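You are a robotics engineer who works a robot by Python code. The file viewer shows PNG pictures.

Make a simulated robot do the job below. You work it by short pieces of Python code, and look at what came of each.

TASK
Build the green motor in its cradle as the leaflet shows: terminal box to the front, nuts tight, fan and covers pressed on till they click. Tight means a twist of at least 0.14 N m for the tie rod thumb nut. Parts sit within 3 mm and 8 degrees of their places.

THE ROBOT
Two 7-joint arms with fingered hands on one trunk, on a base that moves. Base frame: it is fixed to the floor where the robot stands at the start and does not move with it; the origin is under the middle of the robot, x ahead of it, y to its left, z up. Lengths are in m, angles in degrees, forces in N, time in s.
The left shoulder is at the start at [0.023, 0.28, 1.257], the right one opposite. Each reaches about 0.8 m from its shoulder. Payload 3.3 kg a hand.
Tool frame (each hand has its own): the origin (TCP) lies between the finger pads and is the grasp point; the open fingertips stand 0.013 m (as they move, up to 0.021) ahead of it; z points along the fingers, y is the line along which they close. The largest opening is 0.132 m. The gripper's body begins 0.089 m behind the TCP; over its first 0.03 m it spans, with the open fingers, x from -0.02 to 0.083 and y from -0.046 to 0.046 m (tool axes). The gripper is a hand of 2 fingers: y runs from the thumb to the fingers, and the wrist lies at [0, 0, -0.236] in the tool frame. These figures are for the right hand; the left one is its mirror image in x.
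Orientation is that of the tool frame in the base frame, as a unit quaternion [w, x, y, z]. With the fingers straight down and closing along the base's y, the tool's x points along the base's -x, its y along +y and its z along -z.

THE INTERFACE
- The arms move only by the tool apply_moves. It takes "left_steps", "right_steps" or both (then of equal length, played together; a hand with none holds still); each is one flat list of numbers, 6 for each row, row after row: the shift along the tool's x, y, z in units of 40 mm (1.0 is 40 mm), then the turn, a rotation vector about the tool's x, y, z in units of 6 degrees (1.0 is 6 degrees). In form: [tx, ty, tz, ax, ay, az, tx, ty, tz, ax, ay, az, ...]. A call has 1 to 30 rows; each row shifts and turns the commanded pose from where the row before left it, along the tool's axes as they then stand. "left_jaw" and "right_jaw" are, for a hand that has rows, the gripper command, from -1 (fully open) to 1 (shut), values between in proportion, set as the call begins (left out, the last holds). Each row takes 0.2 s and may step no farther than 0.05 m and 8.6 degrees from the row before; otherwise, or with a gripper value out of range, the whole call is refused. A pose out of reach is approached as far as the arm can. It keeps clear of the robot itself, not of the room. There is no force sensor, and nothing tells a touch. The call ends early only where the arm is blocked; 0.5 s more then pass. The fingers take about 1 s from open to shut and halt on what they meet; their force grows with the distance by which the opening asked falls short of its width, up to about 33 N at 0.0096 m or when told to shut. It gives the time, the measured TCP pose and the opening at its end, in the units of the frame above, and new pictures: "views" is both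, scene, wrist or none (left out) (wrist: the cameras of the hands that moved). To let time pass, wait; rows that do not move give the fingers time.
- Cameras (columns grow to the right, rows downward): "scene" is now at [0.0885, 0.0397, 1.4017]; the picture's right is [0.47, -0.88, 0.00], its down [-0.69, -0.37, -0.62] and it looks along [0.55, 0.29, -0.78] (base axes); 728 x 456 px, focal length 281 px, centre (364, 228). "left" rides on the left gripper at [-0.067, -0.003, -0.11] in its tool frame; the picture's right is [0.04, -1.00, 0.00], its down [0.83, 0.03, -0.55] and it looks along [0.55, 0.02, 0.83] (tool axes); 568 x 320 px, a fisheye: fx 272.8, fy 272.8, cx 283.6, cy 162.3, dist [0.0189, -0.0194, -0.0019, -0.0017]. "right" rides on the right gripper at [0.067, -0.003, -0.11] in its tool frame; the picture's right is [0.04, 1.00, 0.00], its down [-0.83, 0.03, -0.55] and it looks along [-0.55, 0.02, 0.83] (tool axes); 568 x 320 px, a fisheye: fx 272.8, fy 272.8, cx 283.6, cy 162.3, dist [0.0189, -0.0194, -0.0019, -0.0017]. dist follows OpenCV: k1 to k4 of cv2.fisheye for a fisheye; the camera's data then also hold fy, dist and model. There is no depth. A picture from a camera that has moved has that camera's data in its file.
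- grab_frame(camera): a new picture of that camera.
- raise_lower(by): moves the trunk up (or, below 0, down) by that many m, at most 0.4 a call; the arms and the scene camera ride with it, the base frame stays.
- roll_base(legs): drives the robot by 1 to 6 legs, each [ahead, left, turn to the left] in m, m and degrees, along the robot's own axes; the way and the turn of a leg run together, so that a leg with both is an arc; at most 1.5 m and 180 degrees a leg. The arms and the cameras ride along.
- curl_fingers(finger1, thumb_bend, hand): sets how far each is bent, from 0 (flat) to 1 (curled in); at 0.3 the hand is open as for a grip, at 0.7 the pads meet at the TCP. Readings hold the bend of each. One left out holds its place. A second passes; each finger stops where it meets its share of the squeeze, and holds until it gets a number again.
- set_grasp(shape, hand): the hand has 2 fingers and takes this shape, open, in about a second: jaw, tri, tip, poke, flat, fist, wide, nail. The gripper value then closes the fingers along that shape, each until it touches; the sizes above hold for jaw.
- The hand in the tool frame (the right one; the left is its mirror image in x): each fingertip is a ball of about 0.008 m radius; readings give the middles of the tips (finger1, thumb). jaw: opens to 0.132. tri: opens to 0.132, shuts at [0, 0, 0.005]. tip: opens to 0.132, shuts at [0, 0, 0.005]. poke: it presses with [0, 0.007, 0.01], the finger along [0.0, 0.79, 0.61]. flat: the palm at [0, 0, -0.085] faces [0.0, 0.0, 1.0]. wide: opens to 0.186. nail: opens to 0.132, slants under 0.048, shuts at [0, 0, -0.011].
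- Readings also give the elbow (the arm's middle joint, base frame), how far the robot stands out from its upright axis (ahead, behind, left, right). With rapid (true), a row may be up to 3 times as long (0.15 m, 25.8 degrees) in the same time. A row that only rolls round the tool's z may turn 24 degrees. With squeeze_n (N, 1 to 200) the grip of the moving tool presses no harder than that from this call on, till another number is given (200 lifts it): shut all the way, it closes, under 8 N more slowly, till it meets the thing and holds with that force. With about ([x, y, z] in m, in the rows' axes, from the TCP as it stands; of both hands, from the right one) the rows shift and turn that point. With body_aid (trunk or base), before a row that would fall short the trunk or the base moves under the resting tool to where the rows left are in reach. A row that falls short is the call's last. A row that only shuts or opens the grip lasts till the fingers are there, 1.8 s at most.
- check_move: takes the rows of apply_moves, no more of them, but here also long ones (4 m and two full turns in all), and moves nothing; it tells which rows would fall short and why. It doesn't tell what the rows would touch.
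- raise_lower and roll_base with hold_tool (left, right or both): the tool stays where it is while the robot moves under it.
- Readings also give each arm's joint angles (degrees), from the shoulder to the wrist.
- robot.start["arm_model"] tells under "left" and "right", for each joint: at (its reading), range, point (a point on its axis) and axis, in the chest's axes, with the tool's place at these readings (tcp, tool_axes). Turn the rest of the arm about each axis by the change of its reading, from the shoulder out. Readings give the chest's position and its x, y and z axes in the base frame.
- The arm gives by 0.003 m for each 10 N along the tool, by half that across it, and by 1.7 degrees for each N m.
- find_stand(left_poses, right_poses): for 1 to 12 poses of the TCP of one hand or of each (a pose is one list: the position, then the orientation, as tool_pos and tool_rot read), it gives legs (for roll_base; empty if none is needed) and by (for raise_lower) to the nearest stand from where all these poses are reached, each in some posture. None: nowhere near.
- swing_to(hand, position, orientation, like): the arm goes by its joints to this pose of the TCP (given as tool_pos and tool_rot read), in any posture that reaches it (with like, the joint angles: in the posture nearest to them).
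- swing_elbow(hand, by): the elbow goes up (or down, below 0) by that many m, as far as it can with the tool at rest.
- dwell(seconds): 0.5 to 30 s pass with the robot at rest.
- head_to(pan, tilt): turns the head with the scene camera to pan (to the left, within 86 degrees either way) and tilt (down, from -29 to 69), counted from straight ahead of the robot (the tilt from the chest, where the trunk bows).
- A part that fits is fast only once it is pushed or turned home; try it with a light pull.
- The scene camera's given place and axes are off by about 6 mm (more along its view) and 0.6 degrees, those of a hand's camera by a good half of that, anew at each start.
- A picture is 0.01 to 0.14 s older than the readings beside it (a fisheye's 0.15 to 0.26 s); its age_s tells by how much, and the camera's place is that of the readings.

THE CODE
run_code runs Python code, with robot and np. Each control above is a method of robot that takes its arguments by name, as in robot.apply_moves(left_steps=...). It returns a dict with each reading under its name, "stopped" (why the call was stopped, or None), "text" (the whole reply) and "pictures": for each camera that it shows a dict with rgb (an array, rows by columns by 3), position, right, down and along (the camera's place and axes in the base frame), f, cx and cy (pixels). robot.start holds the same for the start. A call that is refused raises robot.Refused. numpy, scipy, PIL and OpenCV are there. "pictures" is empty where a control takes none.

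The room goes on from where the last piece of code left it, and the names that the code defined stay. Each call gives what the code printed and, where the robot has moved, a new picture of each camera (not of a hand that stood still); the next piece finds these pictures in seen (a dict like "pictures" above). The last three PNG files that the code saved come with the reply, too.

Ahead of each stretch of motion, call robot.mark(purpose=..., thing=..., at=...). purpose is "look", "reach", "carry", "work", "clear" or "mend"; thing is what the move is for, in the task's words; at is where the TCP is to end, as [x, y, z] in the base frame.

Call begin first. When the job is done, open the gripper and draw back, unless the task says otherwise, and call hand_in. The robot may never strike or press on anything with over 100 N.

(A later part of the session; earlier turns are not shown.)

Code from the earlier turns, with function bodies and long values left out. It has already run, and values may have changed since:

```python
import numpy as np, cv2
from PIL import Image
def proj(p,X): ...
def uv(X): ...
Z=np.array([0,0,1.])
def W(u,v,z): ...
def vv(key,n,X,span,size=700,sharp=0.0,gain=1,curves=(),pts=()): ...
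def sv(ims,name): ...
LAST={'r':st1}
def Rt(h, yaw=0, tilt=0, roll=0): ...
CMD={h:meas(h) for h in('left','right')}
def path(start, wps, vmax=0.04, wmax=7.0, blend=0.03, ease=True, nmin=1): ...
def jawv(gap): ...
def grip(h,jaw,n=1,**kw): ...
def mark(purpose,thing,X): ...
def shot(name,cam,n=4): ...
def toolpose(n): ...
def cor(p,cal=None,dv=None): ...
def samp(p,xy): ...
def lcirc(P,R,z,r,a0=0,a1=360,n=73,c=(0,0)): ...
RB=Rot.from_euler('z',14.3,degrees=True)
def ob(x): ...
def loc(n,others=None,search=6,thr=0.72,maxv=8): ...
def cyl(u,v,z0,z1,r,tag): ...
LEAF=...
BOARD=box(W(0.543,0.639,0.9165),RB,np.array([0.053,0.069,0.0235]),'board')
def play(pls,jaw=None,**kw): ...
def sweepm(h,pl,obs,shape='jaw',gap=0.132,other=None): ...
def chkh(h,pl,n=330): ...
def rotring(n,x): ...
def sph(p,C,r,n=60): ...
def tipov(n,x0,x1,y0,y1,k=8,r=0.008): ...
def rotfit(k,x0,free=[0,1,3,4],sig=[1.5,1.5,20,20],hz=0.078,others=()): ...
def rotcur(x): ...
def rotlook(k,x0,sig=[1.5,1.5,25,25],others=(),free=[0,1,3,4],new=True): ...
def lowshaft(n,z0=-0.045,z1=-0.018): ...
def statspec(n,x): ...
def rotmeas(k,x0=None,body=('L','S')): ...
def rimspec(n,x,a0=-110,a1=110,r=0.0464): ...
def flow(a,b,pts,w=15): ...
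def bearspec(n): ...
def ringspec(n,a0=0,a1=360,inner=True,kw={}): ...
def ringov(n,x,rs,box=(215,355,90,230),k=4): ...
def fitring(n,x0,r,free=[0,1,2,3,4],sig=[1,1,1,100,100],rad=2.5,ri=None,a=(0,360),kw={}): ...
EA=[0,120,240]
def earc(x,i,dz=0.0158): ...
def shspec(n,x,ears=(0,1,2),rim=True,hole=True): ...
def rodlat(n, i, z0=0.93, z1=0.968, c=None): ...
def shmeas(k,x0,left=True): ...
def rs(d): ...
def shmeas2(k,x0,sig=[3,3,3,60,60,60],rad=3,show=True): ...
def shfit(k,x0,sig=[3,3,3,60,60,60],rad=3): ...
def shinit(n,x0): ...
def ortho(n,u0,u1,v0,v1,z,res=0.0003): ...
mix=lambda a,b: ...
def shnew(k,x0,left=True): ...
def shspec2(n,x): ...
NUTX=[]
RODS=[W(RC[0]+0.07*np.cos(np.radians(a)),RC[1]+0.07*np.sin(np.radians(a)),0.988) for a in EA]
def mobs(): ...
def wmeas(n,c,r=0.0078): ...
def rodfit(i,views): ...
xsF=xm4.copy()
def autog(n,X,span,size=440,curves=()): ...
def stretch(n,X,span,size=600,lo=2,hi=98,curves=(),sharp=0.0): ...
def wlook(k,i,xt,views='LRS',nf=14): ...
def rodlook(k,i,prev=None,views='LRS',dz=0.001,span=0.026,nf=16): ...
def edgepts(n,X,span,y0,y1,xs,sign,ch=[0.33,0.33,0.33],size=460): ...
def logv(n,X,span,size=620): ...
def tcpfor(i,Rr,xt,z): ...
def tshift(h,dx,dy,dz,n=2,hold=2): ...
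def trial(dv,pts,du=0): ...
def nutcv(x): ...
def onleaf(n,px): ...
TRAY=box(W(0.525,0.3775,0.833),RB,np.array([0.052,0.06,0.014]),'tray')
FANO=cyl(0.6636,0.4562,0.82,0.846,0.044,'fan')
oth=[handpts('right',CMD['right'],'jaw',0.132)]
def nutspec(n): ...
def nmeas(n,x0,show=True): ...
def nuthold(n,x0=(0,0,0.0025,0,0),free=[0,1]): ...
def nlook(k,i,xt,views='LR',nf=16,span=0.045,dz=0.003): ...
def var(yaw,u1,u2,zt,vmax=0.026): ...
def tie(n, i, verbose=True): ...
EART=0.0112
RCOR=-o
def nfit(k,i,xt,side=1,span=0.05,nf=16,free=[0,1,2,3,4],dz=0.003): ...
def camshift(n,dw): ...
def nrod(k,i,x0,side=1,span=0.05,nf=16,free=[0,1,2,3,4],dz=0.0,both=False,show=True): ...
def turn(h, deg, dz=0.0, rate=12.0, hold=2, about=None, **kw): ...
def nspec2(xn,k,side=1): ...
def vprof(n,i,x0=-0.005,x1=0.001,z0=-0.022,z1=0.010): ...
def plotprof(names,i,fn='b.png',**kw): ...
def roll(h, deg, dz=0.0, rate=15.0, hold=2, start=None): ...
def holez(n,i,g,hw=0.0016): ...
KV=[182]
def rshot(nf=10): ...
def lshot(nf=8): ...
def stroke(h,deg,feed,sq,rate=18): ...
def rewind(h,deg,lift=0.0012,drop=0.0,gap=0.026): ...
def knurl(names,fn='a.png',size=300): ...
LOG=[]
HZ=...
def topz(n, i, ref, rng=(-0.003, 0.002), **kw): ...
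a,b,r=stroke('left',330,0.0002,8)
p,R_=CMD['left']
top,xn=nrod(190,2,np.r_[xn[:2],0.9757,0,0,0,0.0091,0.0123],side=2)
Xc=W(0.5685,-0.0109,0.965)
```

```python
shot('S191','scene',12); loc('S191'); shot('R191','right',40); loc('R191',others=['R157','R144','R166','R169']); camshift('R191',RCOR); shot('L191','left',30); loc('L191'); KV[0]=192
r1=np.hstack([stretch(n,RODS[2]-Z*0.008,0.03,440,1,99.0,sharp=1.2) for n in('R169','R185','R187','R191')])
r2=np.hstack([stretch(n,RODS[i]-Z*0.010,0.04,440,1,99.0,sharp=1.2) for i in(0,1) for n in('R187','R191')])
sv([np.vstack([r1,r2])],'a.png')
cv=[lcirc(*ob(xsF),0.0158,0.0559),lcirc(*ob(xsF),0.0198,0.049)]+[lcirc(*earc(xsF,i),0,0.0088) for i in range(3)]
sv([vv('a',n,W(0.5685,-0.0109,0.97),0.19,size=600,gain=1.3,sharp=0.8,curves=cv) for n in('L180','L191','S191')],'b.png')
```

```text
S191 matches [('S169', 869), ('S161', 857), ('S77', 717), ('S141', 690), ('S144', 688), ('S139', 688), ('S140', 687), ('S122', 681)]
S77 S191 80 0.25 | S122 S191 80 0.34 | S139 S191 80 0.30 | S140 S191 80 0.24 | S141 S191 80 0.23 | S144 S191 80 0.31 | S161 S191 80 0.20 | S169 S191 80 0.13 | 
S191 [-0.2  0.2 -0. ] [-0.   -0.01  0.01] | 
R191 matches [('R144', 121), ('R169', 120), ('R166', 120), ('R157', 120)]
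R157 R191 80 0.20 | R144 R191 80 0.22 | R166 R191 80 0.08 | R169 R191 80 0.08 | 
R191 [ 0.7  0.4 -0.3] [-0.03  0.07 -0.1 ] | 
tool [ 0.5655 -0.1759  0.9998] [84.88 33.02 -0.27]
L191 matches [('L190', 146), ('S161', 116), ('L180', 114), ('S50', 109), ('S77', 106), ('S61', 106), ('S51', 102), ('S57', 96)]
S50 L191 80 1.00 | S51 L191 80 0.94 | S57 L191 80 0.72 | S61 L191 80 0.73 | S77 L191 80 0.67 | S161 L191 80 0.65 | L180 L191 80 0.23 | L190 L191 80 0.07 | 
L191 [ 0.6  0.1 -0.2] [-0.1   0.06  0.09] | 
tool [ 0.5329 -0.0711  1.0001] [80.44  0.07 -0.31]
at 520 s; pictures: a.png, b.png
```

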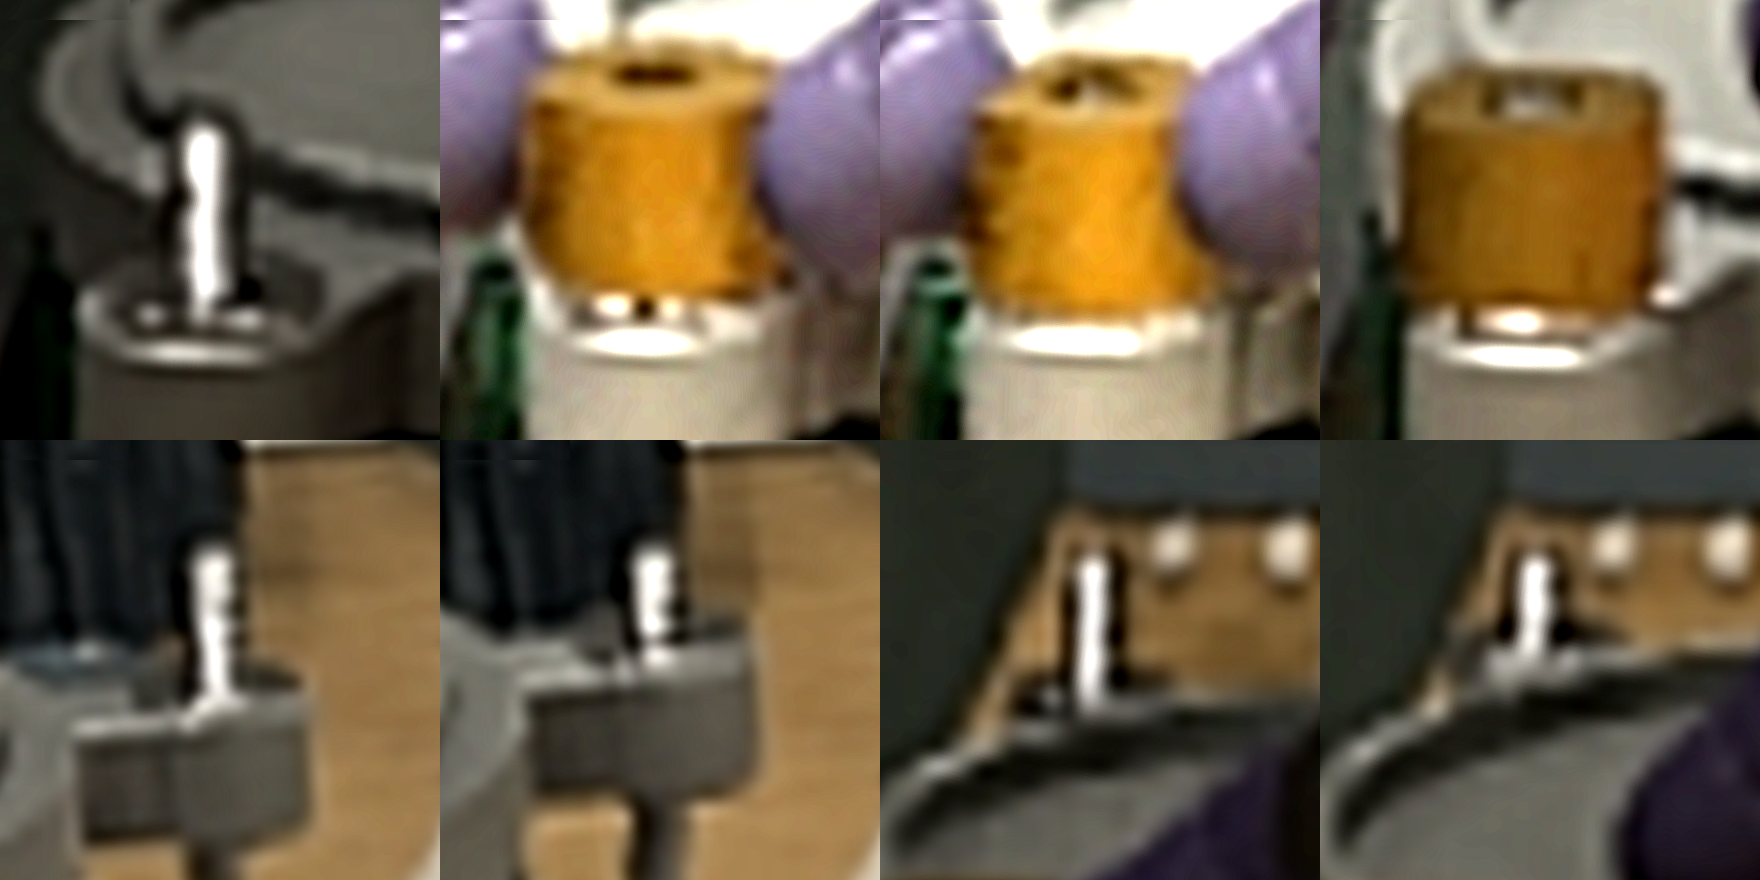

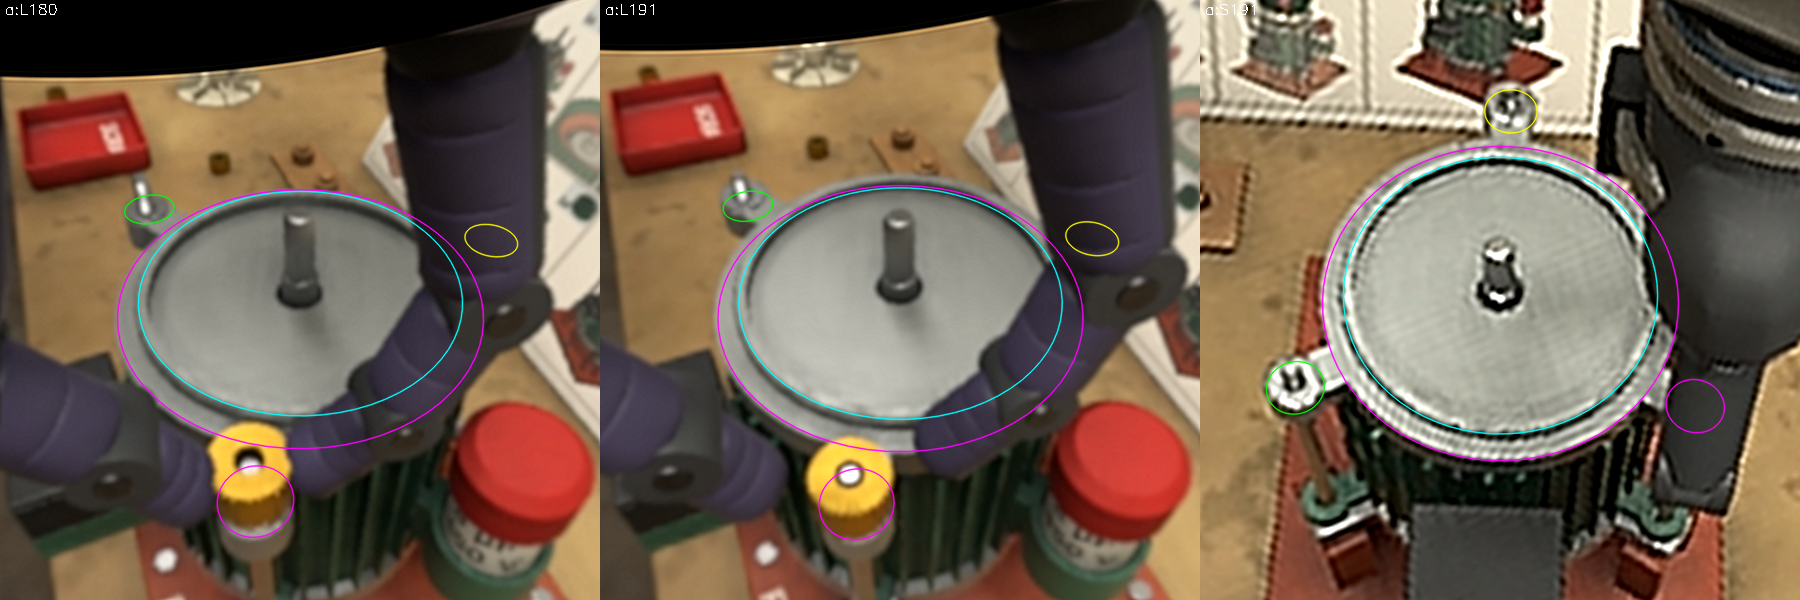

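```python
mark('mend','first thumb nut',RODS[2]+Z*0.001)
p,R_=CMD['left']
tshift('left',-0.0006,-0.0001,p[2]-0.9875,n=3,hold=1)
grip('left',1.0,3,squeeze_n=5)
a=lshot(8); r=rshot(10); KV[0]+=1
sv([knurl([a],size=500),stretch(r,RODS[2]-Z*0.004,0.05,500,1,99.5,sharp=0.8)],'a.png')
```

```text
left t 521.0 stop None uvz [ 0.5326 -0.0714  0.9882] ytr [80.48 -0.1  -0.4 ] err mm [-0.5 -0.1  0.7] deg [-0.4  -0.1   0.52] gap 0.0269 tips [[0.0003, 0.0205, 0.005], [0.0, -0.0227, 0.0055]] q [119.2, -14.3, -109.1, 101.4, -58.7, 21.3, -162.5]
left t 522.4 stop None uvz [ 0.5323 -0.0713  0.988 ] ytr [80.48 -0.1  -0.4 ] err mm [-0.7 -0.1  0.5] deg [-0.4  -0.1   0.52] gap 0.0117 tips [[0.0007, 0.0138, 0.0043], [-0.0004, -0.015, 0.0043]] q [119.1, -14.3, -109.2, 101.4, -58.7, 21.3, -162.5]
at 522 s; pictures: scene, left, a.png
```

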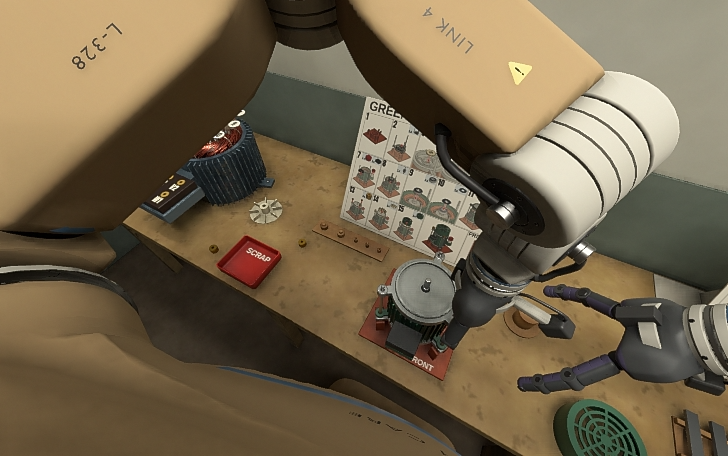

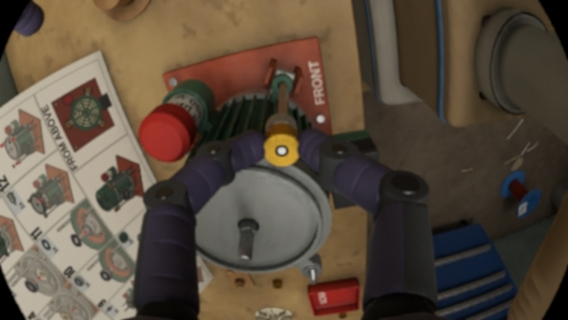

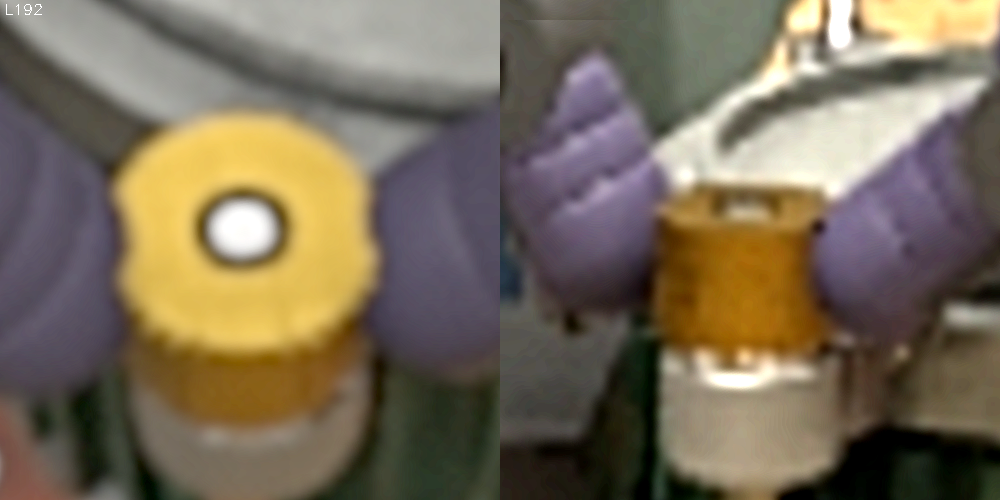

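```python
play({'left':roll('left',-195,-0.0009,rate=15,hold=1)})
a=lshot(8); r=rshot(12); KV[0]+=1
Xc=W(0.5685,-0.0109,0.965)
sv([knurl([a],size=500),stretch(r,RODS[2]-Z*0.004,0.05,500,1,99.5,sharp=0.8),vv('a',r,Xc,0.2,size=500,gain=1.5,sharp=0.8)],'a.png')
print('feed',topz(r,2,'R177'))
```

```text
left t 525.8 stop None uvz [ 0.5341 -0.0718  0.9906] ytr [-84.51  -0.07   0.09] err mm [ 1.1 -0.5  2.2] deg [ 0.09 -0.07  0.51] gap 0.0094 tips [[0.0007, 0.0113, 0.0046], [-0.0005, -0.0122, 0.0043]] q [112.5, -13.1, -101.8, 99.1, -70.1, 17.9, 28.6]
feed -4.94999999999997
at 526 s; pictures: scene, left, a.png
```

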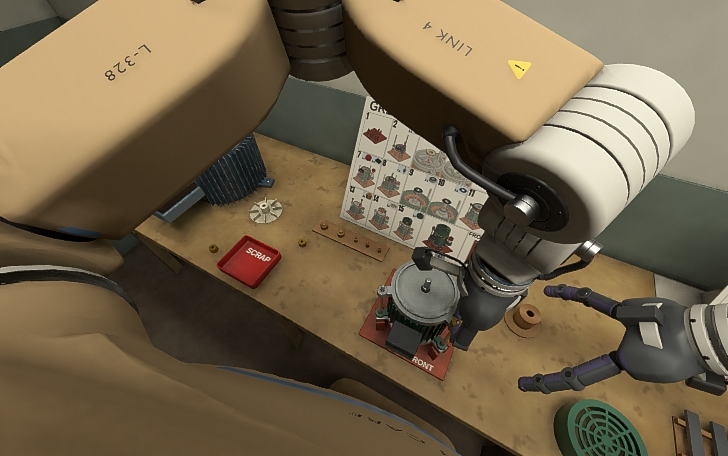

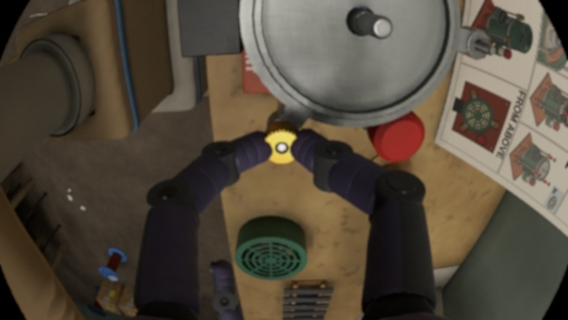

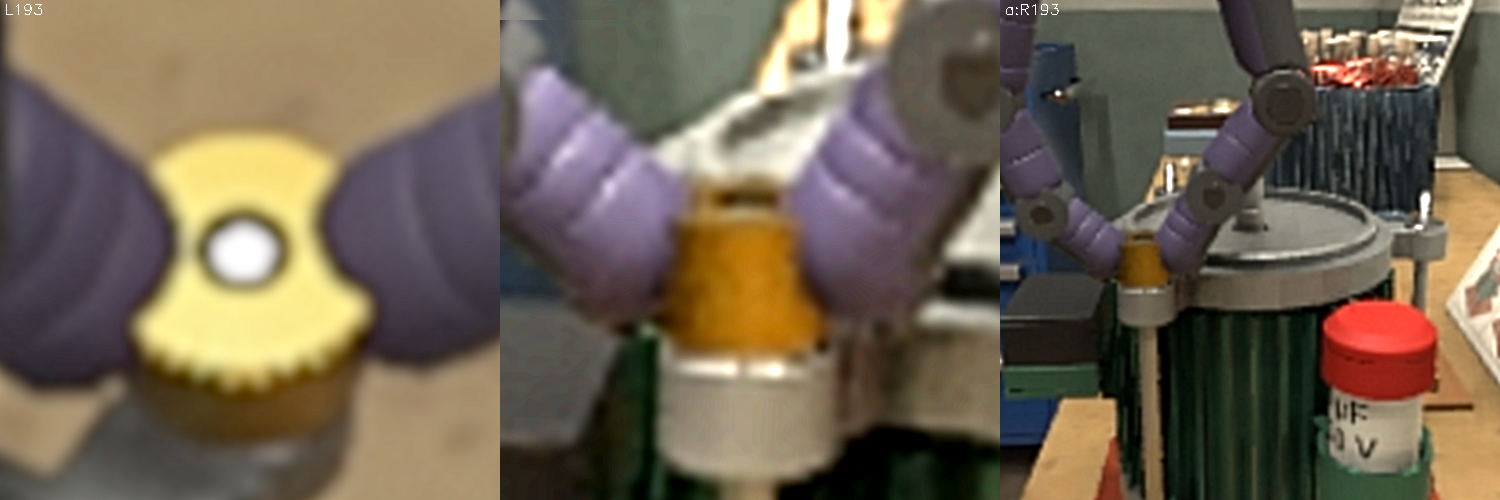

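```python
def earz(n,i):
    # height of ear i's lower edge against the model (mm), from the right camera
    p=cor(n); Pe=earc(xsF,i)[0]; a=Pe-p['position']; az=np.degrees(np.arctan2(*uv(-a)[[1,0]]))
    rel=(az-EA[i]+180)%360-180; a0=max(rel-70,-115)+EA[i]; a1=min(rel+70,115)+EA[i]
    sp=[(n,lambda x:lcirc(Pe+Z*x[0],RB,-EART,0.0088,a0,a1,24),{})]; best=None
    zs=np.arange(-0.002,0.007,0.0001); sc=[]
    for z in zs:
        C=sp[0][1]([z]); sc.append(np.linalg.norm((samp(p,proj(p,C+Z*0.0005)[None])-samp(p,proj(p,C-Z*0.0005)[None]))[0],axis=1).mean())
    return round(float(zs[int(np.argmax(sc))]*1e3),2)
for n in('R177','R187','R191','R192','R193'): print(n,earz(n,0),earz(n,2))
sv([np.vstack([np.hstack([stretch(n,RODS[i]-Z*0.010,0.04,400,1,99.0,sharp=1.0) for n in('R187','R191','R192','R193')]) for i in(0,2)])],'a.png')
```

```text
R177 -0.2 -0.1
R187 0.2 0.3
R191 4.6 -0.9
R192 2.5 -0.6
R193 0.1 0.1
at 526 s; pictures: a.png
```

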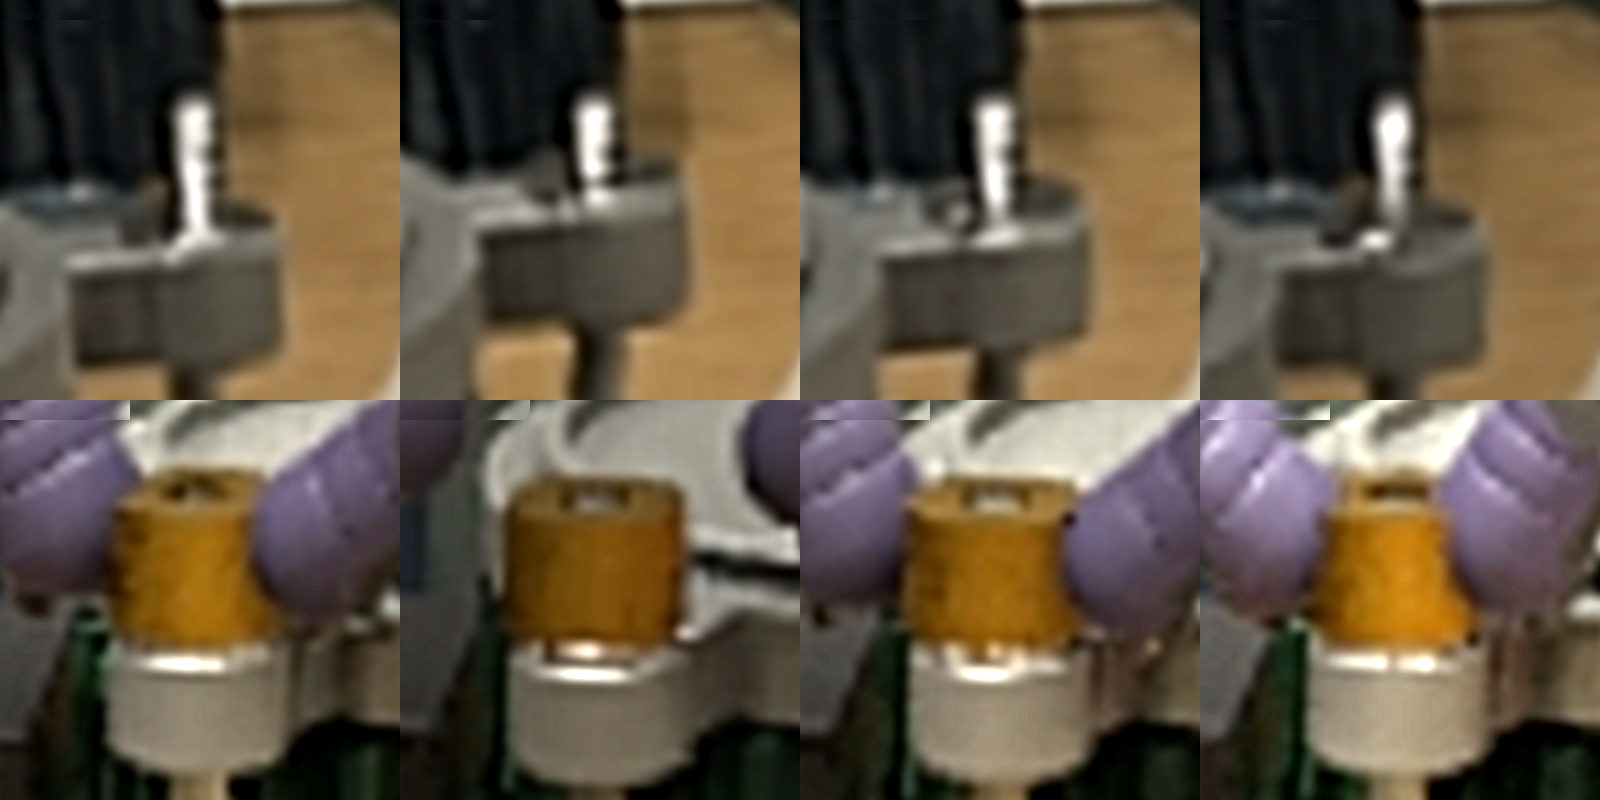

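```python
mark('clear','first thumb nut',CMD['left'][0]+Z*0.04)
grip('left',jawv(0.030),2,squeeze_n=10)
NUTO=[cyl(*uv(RODS[i])[:2],0.975,0.993,0.0093,'nut%d'%EA[i]) for i in range(3)]
c=NUTX[0][:2]; Rn=Rt('left',-5,0); p0,R0=CMD['left']
wps=[(p0+Z*0.045,R0),(W(0.56,0.04,1.045),Rt('left',-60,0)),(W(0.60,0.21,1.0),Rt('left',-25,0)),(W(c[0],c[1]-0.004,0.915),Rn),(W(c[0],c[1],0.885),Rn),(W(c[0],c[1],0.855),Rn)]
pl=path(CMD['left'],wps,vmax=0.027,wmax=7.5,blend=0.025)
ok=chkh('left',pl); m2=sweepm('left',pl+[(W(c[0],c[1],0.834),Rn)],mobs()[4:]+[LEAF,BOARD,TRAY,FANO],'jaw',0.032,other=oth); sweepm('left',pl,mobs()+NUTO[2:],'jaw',0.030)
```

```text
left t 527.1 stop None uvz [ 0.5327 -0.0719  0.9895] ytr [-84.6   -0.07   0.09] err mm [-0.3 -0.7  1.1] deg [ 0.09 -0.07  0.6 ] gap 0.0305 tips [[0.0, 0.0227, 0.0054], [0.0004, -0.023, 0.0042]] q [112.4, -13.1, -101.9, 98.9, -70.1, 18.0, 28.3]
21 every row is in reach
left clearance mm [('rod240', (12.3, 'distal', 0)), ('shaft', (21.3, 'distal', 3)), ('tray', (35.2, 'DIP', 21)), ('rod120', (36.5, 'distal', 7)), ('box', (47.7, 'distal', 0))]
left clearance mm [('ring', (3.5, 'distal', 0)), ('shield', (4.5, 'distal', 0)), ('nut240', (5.0, 'distal', 0)), ('rod240', (11.3, 'distal', 0)), ('shaft', (21.4, 'distal', 3))]
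at 527 s; pictures: scene, left
```

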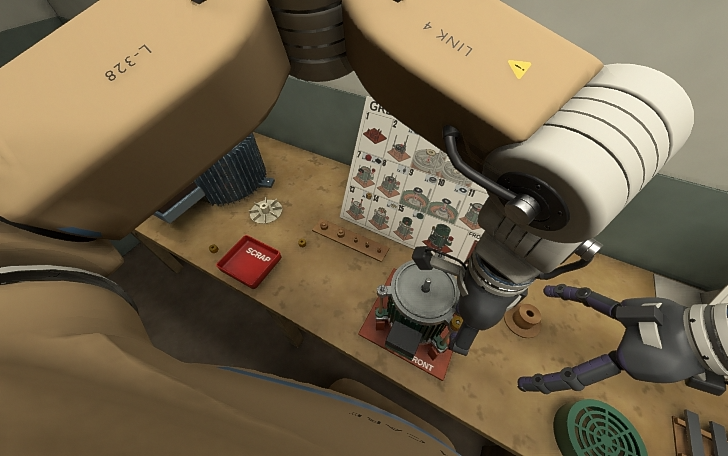

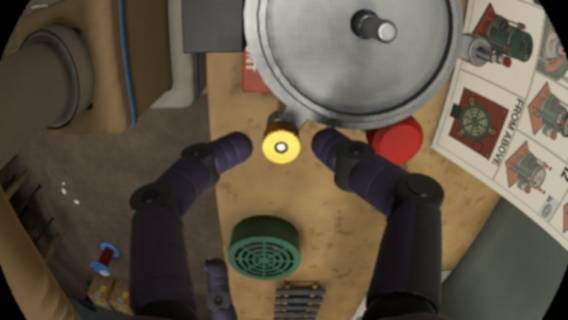

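```python
mark('reach','second thumb nut',W(c[0],c[1],0.834))
play({'left':pl+[pl[-1]]*2})
k=KV[0]; r=rshot(24); shot('L%d'%k,'left',12); loc('L%d'%k); KV[0]+=1
print(r,'ears',earz(r,0),earz(r,2),'feed',topz(r,2,'R177'))
NUTX[0][7]=0.0123; x,d=nmeas('L%d'%k,NUTX[0])
sv([stretch(n,RODS[2]-Z*0.008,0.03,440,1,99.0,sharp=1.2) for n in('R187','R191',r)]+[stretch(r,RODS[0]-Z*0.008,0.03,440,1,99.0,sharp=1.2)],'b.png')
```

```text
left t 532.6 stop None uvz [0.6244 0.3019 0.8562] ytr [-5.24 -0.12 -0.11] err mm [ 3.4 -2.3  1.2] deg [-0.1  -0.12  0.24] gap 0.0305 tips [[0.0, 0.0227, 0.0054], [0.0004, -0.023, 0.0042]] q [97.7, 47.3, -124.6, 99.8, -60.1, -0.2, 45.6]
L194 matches [('S75', 225), ('S70', 224), ('S76', 223), ('S72', 223), ('S74', 222), ('S71', 220), ('S73', 217), ('S122', 202)]
S70 L194 80 0.42 | S71 L194 80 0.44 | S72 L194 80 0.41 | S73 L194 80 0.37 | S74 L194 80 0.47 | S75 L194 80 0.42 | S76 L194 80 0.38 | S122 L194 80 0.38 | 
L194 [ 1.5 -0.8 -0.8] [-0.13 -0.05  0.18] | 
tool [0.6241 0.3034 0.8563] [-5.44  0.01 -0.07]
R194 ears 0.3 0.2 feed -3.799999999999977
nut [0.6209 0.3043 0.8202] top in tool [-3.28 -0.62 23.78]
at 533 s; pictures: scene, left, a.png, b.png
```

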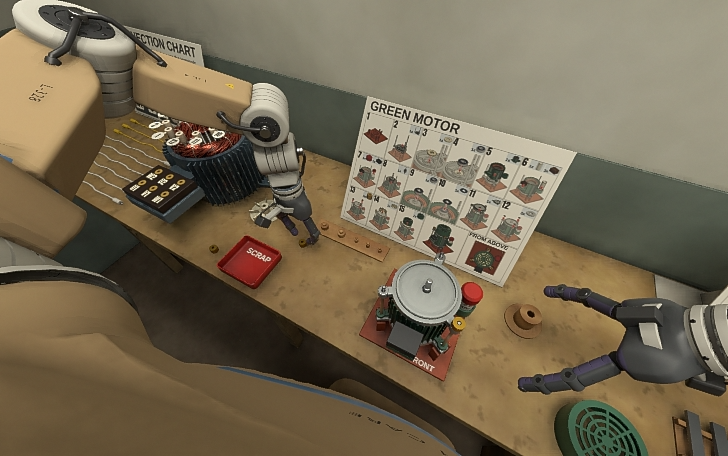

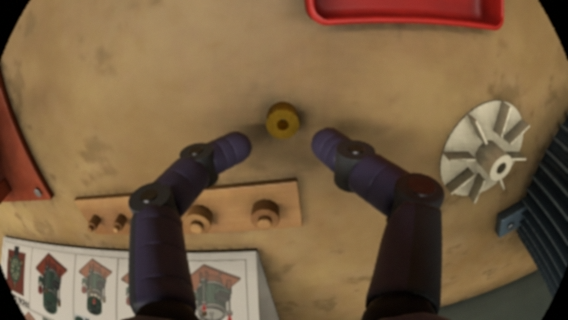

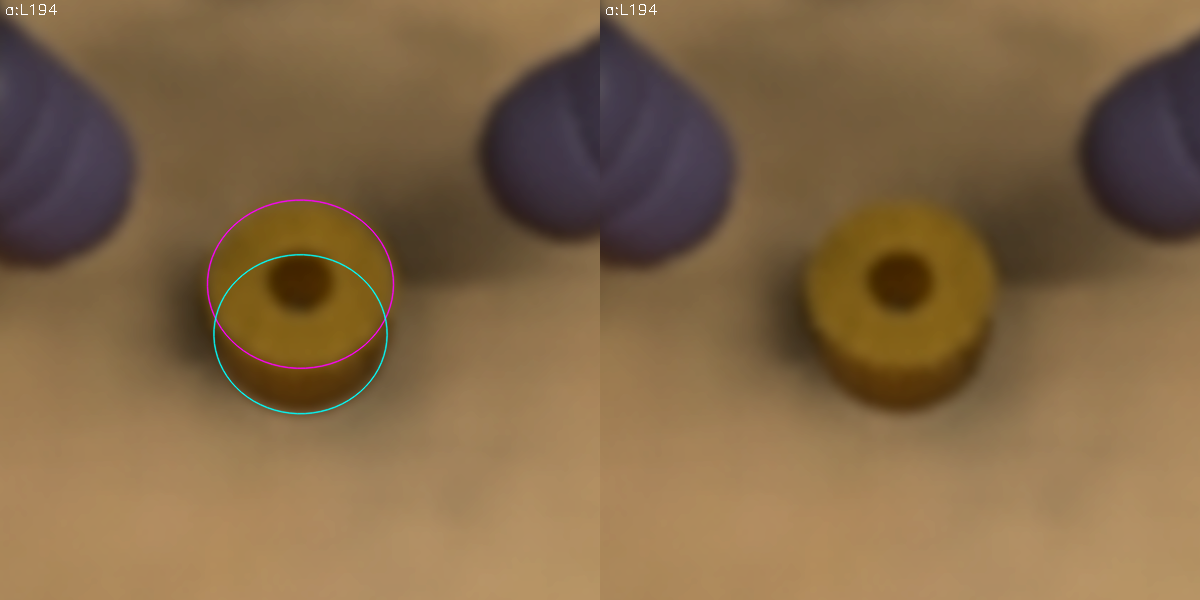

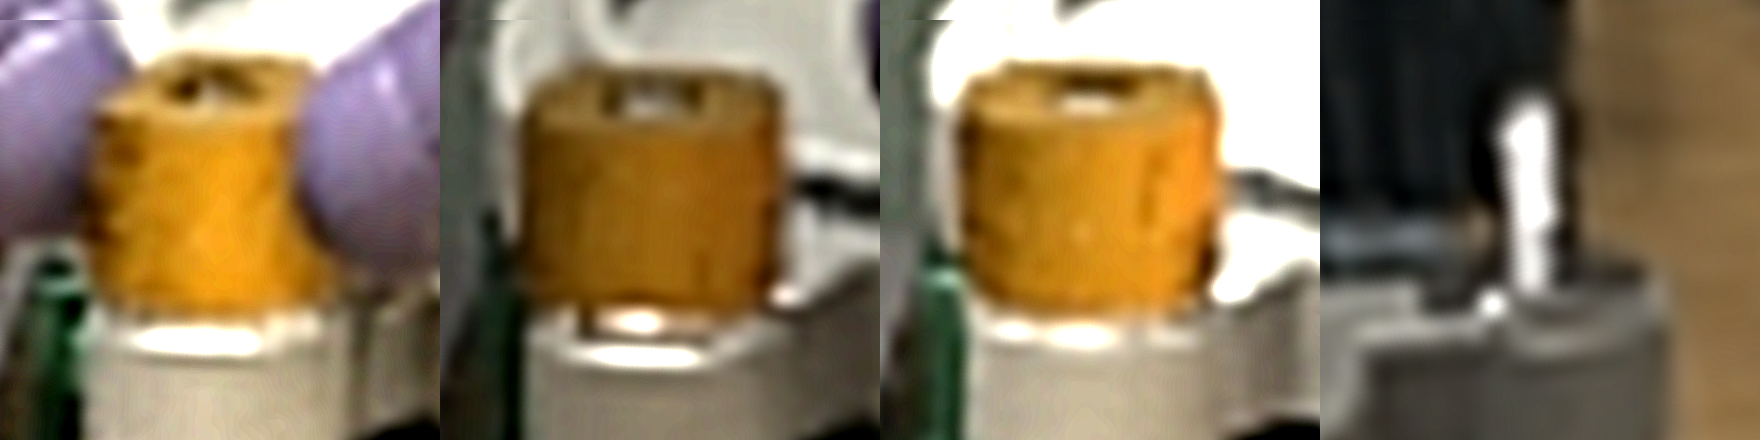

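```python
p,R_=CMD['left']; D=R_.apply([-0.0030,-0.0007,0]); D[2]=0
pl=path(CMD['left'],[(p+D-Z*0.012,R_),(p+D-Z*0.0218,R_)],vmax=0.008,blend=0.004)
play({'left':pl+[pl[-1]]*2},{'left':jawv(0.025)})
k=KV[0]; shot('L%d'%k,'left',12); loc('L%d'%k); KV[0]+=1; x,d=nmeas('L%d'%k,NUTX[0])
```

```text
left t 534.1 stop None uvz [0.6203 0.3027 0.836 ] ytr [-5.24 -0.12 -0.11] err mm [ 2.2 -2.5  2.8] deg [-0.1  -0.12  0.24] gap 0.0231 tips [[-0.0002, 0.0198, 0.0041], [0.0, -0.0213, 0.0054]] q [93.7, 47.4, -122.6, 98.4, -59.5, -2.4, 44.3]
L195 matches [('S70', 177), ('S72', 175), ('S73', 174), ('S71', 173), ('S76', 172), ('S75', 172), ('S74', 172), ('S122', 170)]
S70 L195 80 0.41 | S71 L195 80 0.44 | S72 L195 80 0.43 | S73 L195 80 0.43 | S74 L195 80 0.41 | S75 L195 80 0.40 | S76 L195 80 0.42 | S122 L195 80 0.39 | 
L195 [ 0.8 -0.5 -0.3] [-0.12 -0.05  0.2 ] | 
tool [0.6205 0.3026 0.8355] [-5.5  -0.   -0.07]
nut [0.6209 0.3043 0.8202] top in tool [ 0.25 -1.71  3.02]
at 534 s; pictures: scene, left, a.png
```

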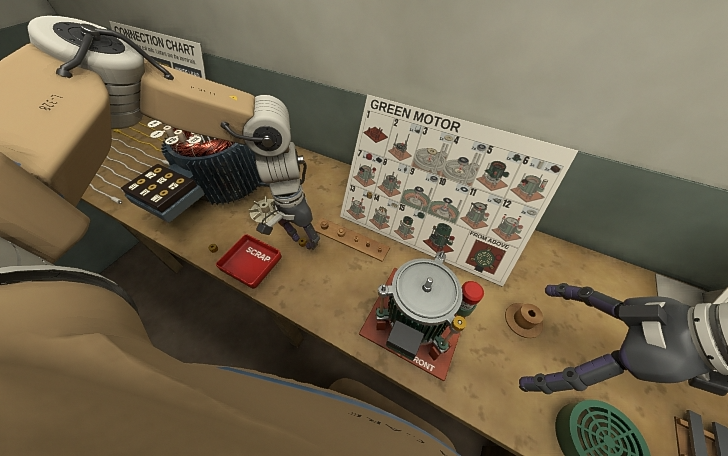

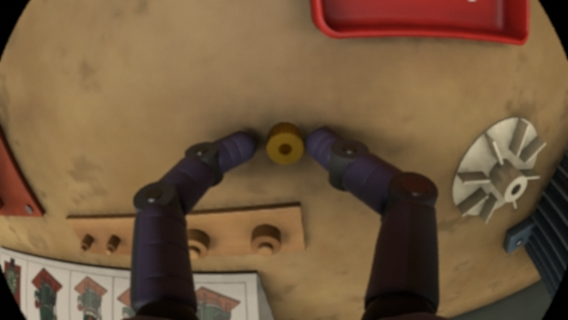

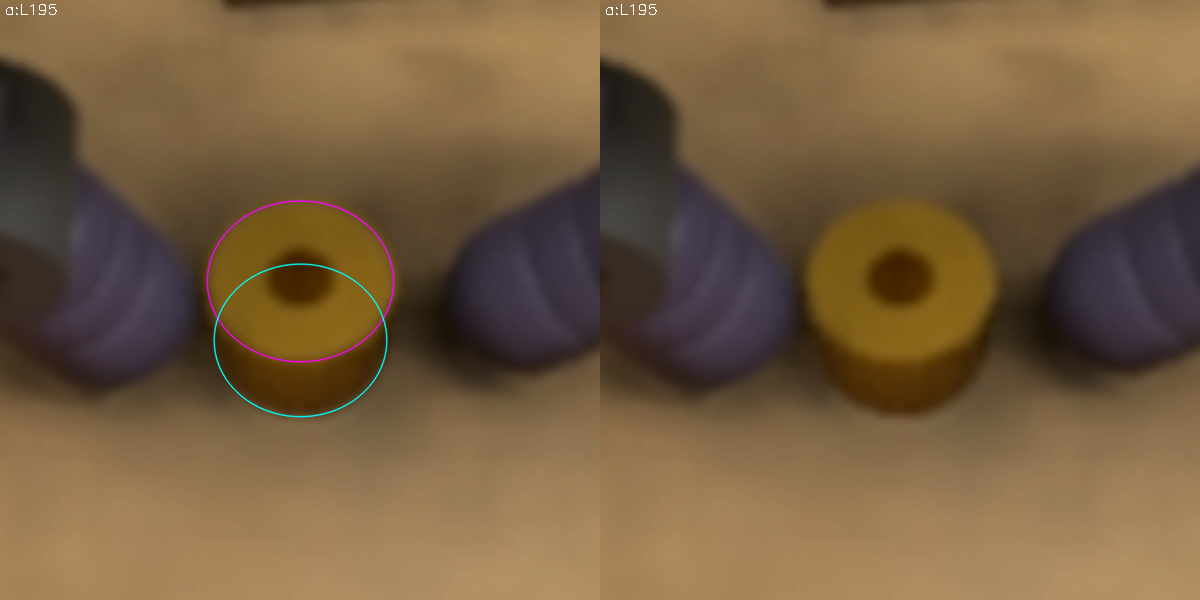

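```python
p,R_=CMD['left']; D=R_.apply([0.0002,-0.0017,0]); D[2]=0
play({'left':[(p+D-Z*0.0005,R_),(p+D-Z*0.0014,R_)]})
grip('left',1.0,3,squeeze_n=5)
k=KV[0]; n='L%d'%k; shot(n,'left',12); loc(n); KV[0]+=1
tp,tR=toolpose(n); zt=tp[2]-0.8325; print('top z in tool',zt)
xt=nuthold(n,(0,0,zt,0,0)); Pw=tp+tR.apply(xt[:3])
cv=[lcirc(Pw,RB,0,0.0091),lcirc(Pw,RB,-0.0123,0.0091),lcirc(Pw,RB,0,0.0031)]
sv([vv('a',n,Pw,0.05,size=500,gain=1.6,curves=cv),vv('a',n,Pw,0.05,size=500,gain=1.6,sharp=1.0),vv('a','L172',toolpose('L172')[0]+toolpose('L172')[1].apply(xt[:3]),0.05,size=500,gain=1.4,sharp=1.0)],'a.png')
Rr=Rt('left',75,0); p0,R0=CMD['left']
wps=[(p0+Z*0.05,R0),(W(0.625,0.20,1.02),Rt('left',25,0)),(W(0.632,0.07,1.04),Rt('left',58,0)),(tcpfor(0,Rr,xt,1.035),Rr),(tcpfor(0,Rr,xt,1.012),Rr)]
pl=path(CMD['left'],wps,vmax=0.026,wmax=7.5,blend=0.025)
ok=chkh('left',pl); m=sweepm('left',pl,mobs()+[LEAF,BOARD,TRAY],'jaw',0.014,other=oth)
```

```text
left t 534.8 stop None uvz [0.621  0.3035 0.8342] ytr [-5.24 -0.12 -0.11] err mm [ 2.6 -3.4  2.4] deg [-0.1  -0.12  0.24] gap 0.0269 tips [[-0.0002, 0.0198, 0.0041], [0.0002, -0.022, 0.0041]] q [93.5, 47.5, -122.6, 97.9, -59.3, -2.2, 43.9]
left t 536.0 stop None uvz [0.6214 0.3034 0.8339] ytr [-5.24 -0.12 -0.11] err mm [ 3.  -3.5  2.1] deg [-0.1  -0.12  0.24] gap 0.0155 tips [[0.0, 0.0136, 0.0054], [-0.0009, -0.0149, 0.0034]] q [93.5, 47.4, -122.6, 97.9, -59.3, -2.2, 43.9]
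L196 matches [('S76', 186), ('S73', 186), ('S70', 186), ('S74', 183), ('S72', 183), ('S71', 183), ('S122', 183), ('S75', 182)]
S70 L196 80 0.47 | S71 L196 80 0.47 | S72 L196 80 0.37 | S73 L196 80 0.46 | S74 L196 80 0.37 | S75 L196 80 0.46 | S76 L196 80 0.43 | S122 L196 80 0.47 | 
L196 [ 0.4 -0.6 -0.5] [-0.14 -0.09  0.16] | 
tool [0.6219 0.3033 0.8344] [-5.46  0.05 -0.13]
top z in tool 0.001851124929896919
ring in tool mm [-0.99  0.1   1.85] tilt [0. 0.]
20 every row is in reach
left clearance mm [('rod0', (13.5, 'distal', 19)), ('ring', (20.6, 'distal', 19)), ('shield', (24.3, 'distal', 19)), ('tray', (32.0, 'DIP', 0)), ('shaft', (33.0, 'middle', 19))]
at 536 s; pictures: scene, left, a.png
```

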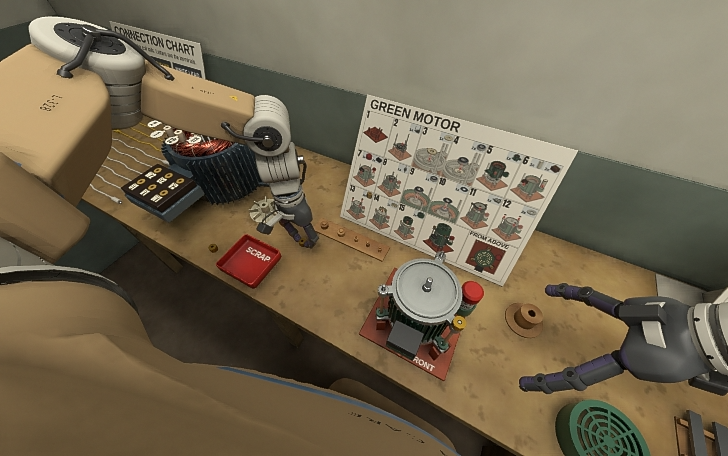

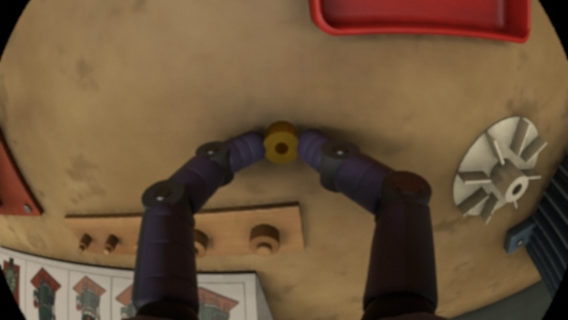

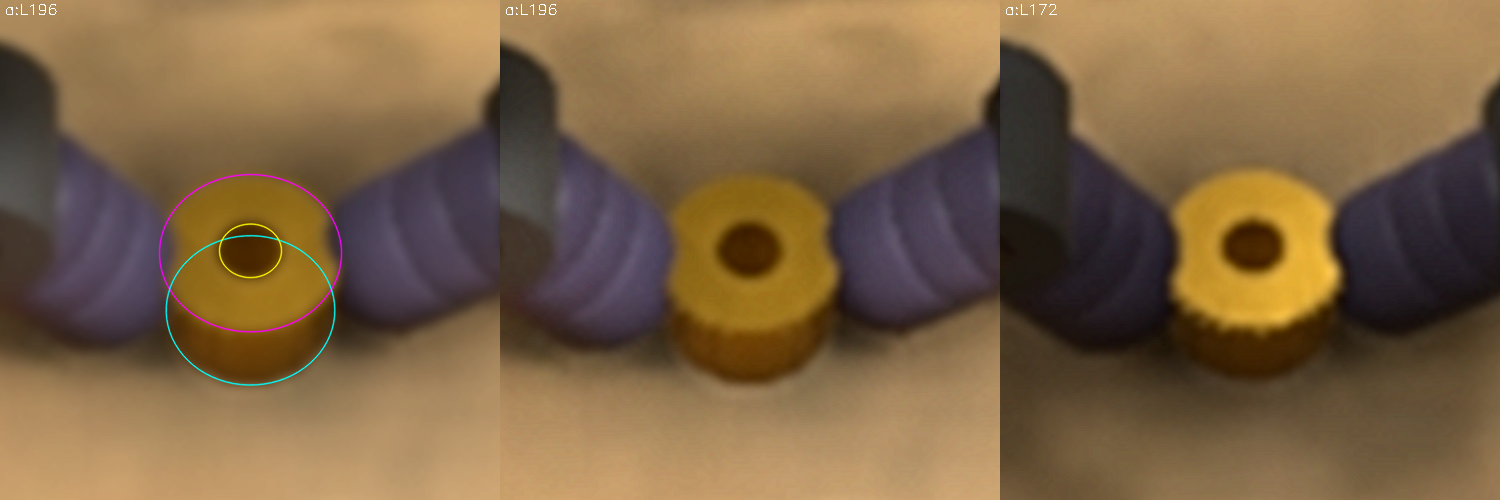

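```python
mark('carry','second thumb nut',tcpfor(0,Rr,xt,0.995))
play({'left':pl+[pl[-1]]*2})
k=KV[0]; KV[0]+=1
xt,xn=nfit(k,0,xt,side=2,span=0.06,dz=0.006); oL,_=tie('L%d'%k,0); oR,_=tie('R%d'%k,0); print(np.round(uv(oL)*1e3,2),np.round(uv(oR)*1e3,2))
```

```text
left t 541.3 stop None uvz [ 0.6405 -0.009   1.0148] ytr [74.24  0.   -0.32] err mm [2.1 0.8 2.8] deg [-0.32  0.    0.76] gap 0.0149 tips [[0.0, 0.0136, 0.0054], [-0.0009, -0.0149, 0.0034]] q [114.5, -3.1, -108.6, 84.6, -72.2, 24.9, 162.0]
L197 matches [('S57', 129), ('S161', 111), ('S55', 108), ('S42', 106), ('S61', 104), ('S56', 102), ('S50', 102), ('S169', 102)]
S42 L197 80 0.77 | S50 L197 80 0.69 | S55 L197 80 0.59 | S56 L197 80 0.58 | S57 L197 80 0.72 | S61 L197 80 0.57 | S161 L197 80 0.64 | S169 L197 80 0.60 | 
L197 [ 0.3  0.8 -0.8] [-0.03  0.14  0.09] | 
tool [ 0.64   -0.0089  1.0153] [74.26  0.07 -0.14]
R197 matches [('R154', 119), ('R144', 119), ('R142', 118), ('R160', 117), ('R148', 117), ('R147', 117), ('R143', 117), ('R169', 116)]
R142 R197 80 0.23 | R143 R197 80 0.27 | R144 R197 80 0.26 | R147 R197 80 0.27 | R148 R197 80 0.27 | R154 R197 80 0.26 | R160 R197 80 0.28 | R169 R197 80 0.10 | 
R197 [0.8 0.1 0.2] [0.02 0.08 0.01] | 
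tool [ 0.5654 -0.1758  0.9997] [84.88 33.01 -0.24]
ring in tool mm [-0.83 -0.26  1.85] tilt [0. 0.]
fit [ 0.6388 -0.0092  1.001 ] deg [1.31 3.89 0.  ] [0.0091 0.0123] sd [ 0.14  0.11  0.11  9.84 13.66] n [24, 24, 19, 20, 20] med [-0.04, -0.05, 0.0, -0.06, -0.04]
bottom-rod [ 0.46  1.56 12.97] above washer 25.67 top in tool [-0.67 -0.25  2.02]
L197 tie mm [0.58 1.21]
R197 tie mm [-0.61 -0.02]
[0.9  0.87 0.47] [-0.58  0.16 -0.02]
at 541 s; pictures: scene, left, a.png
```

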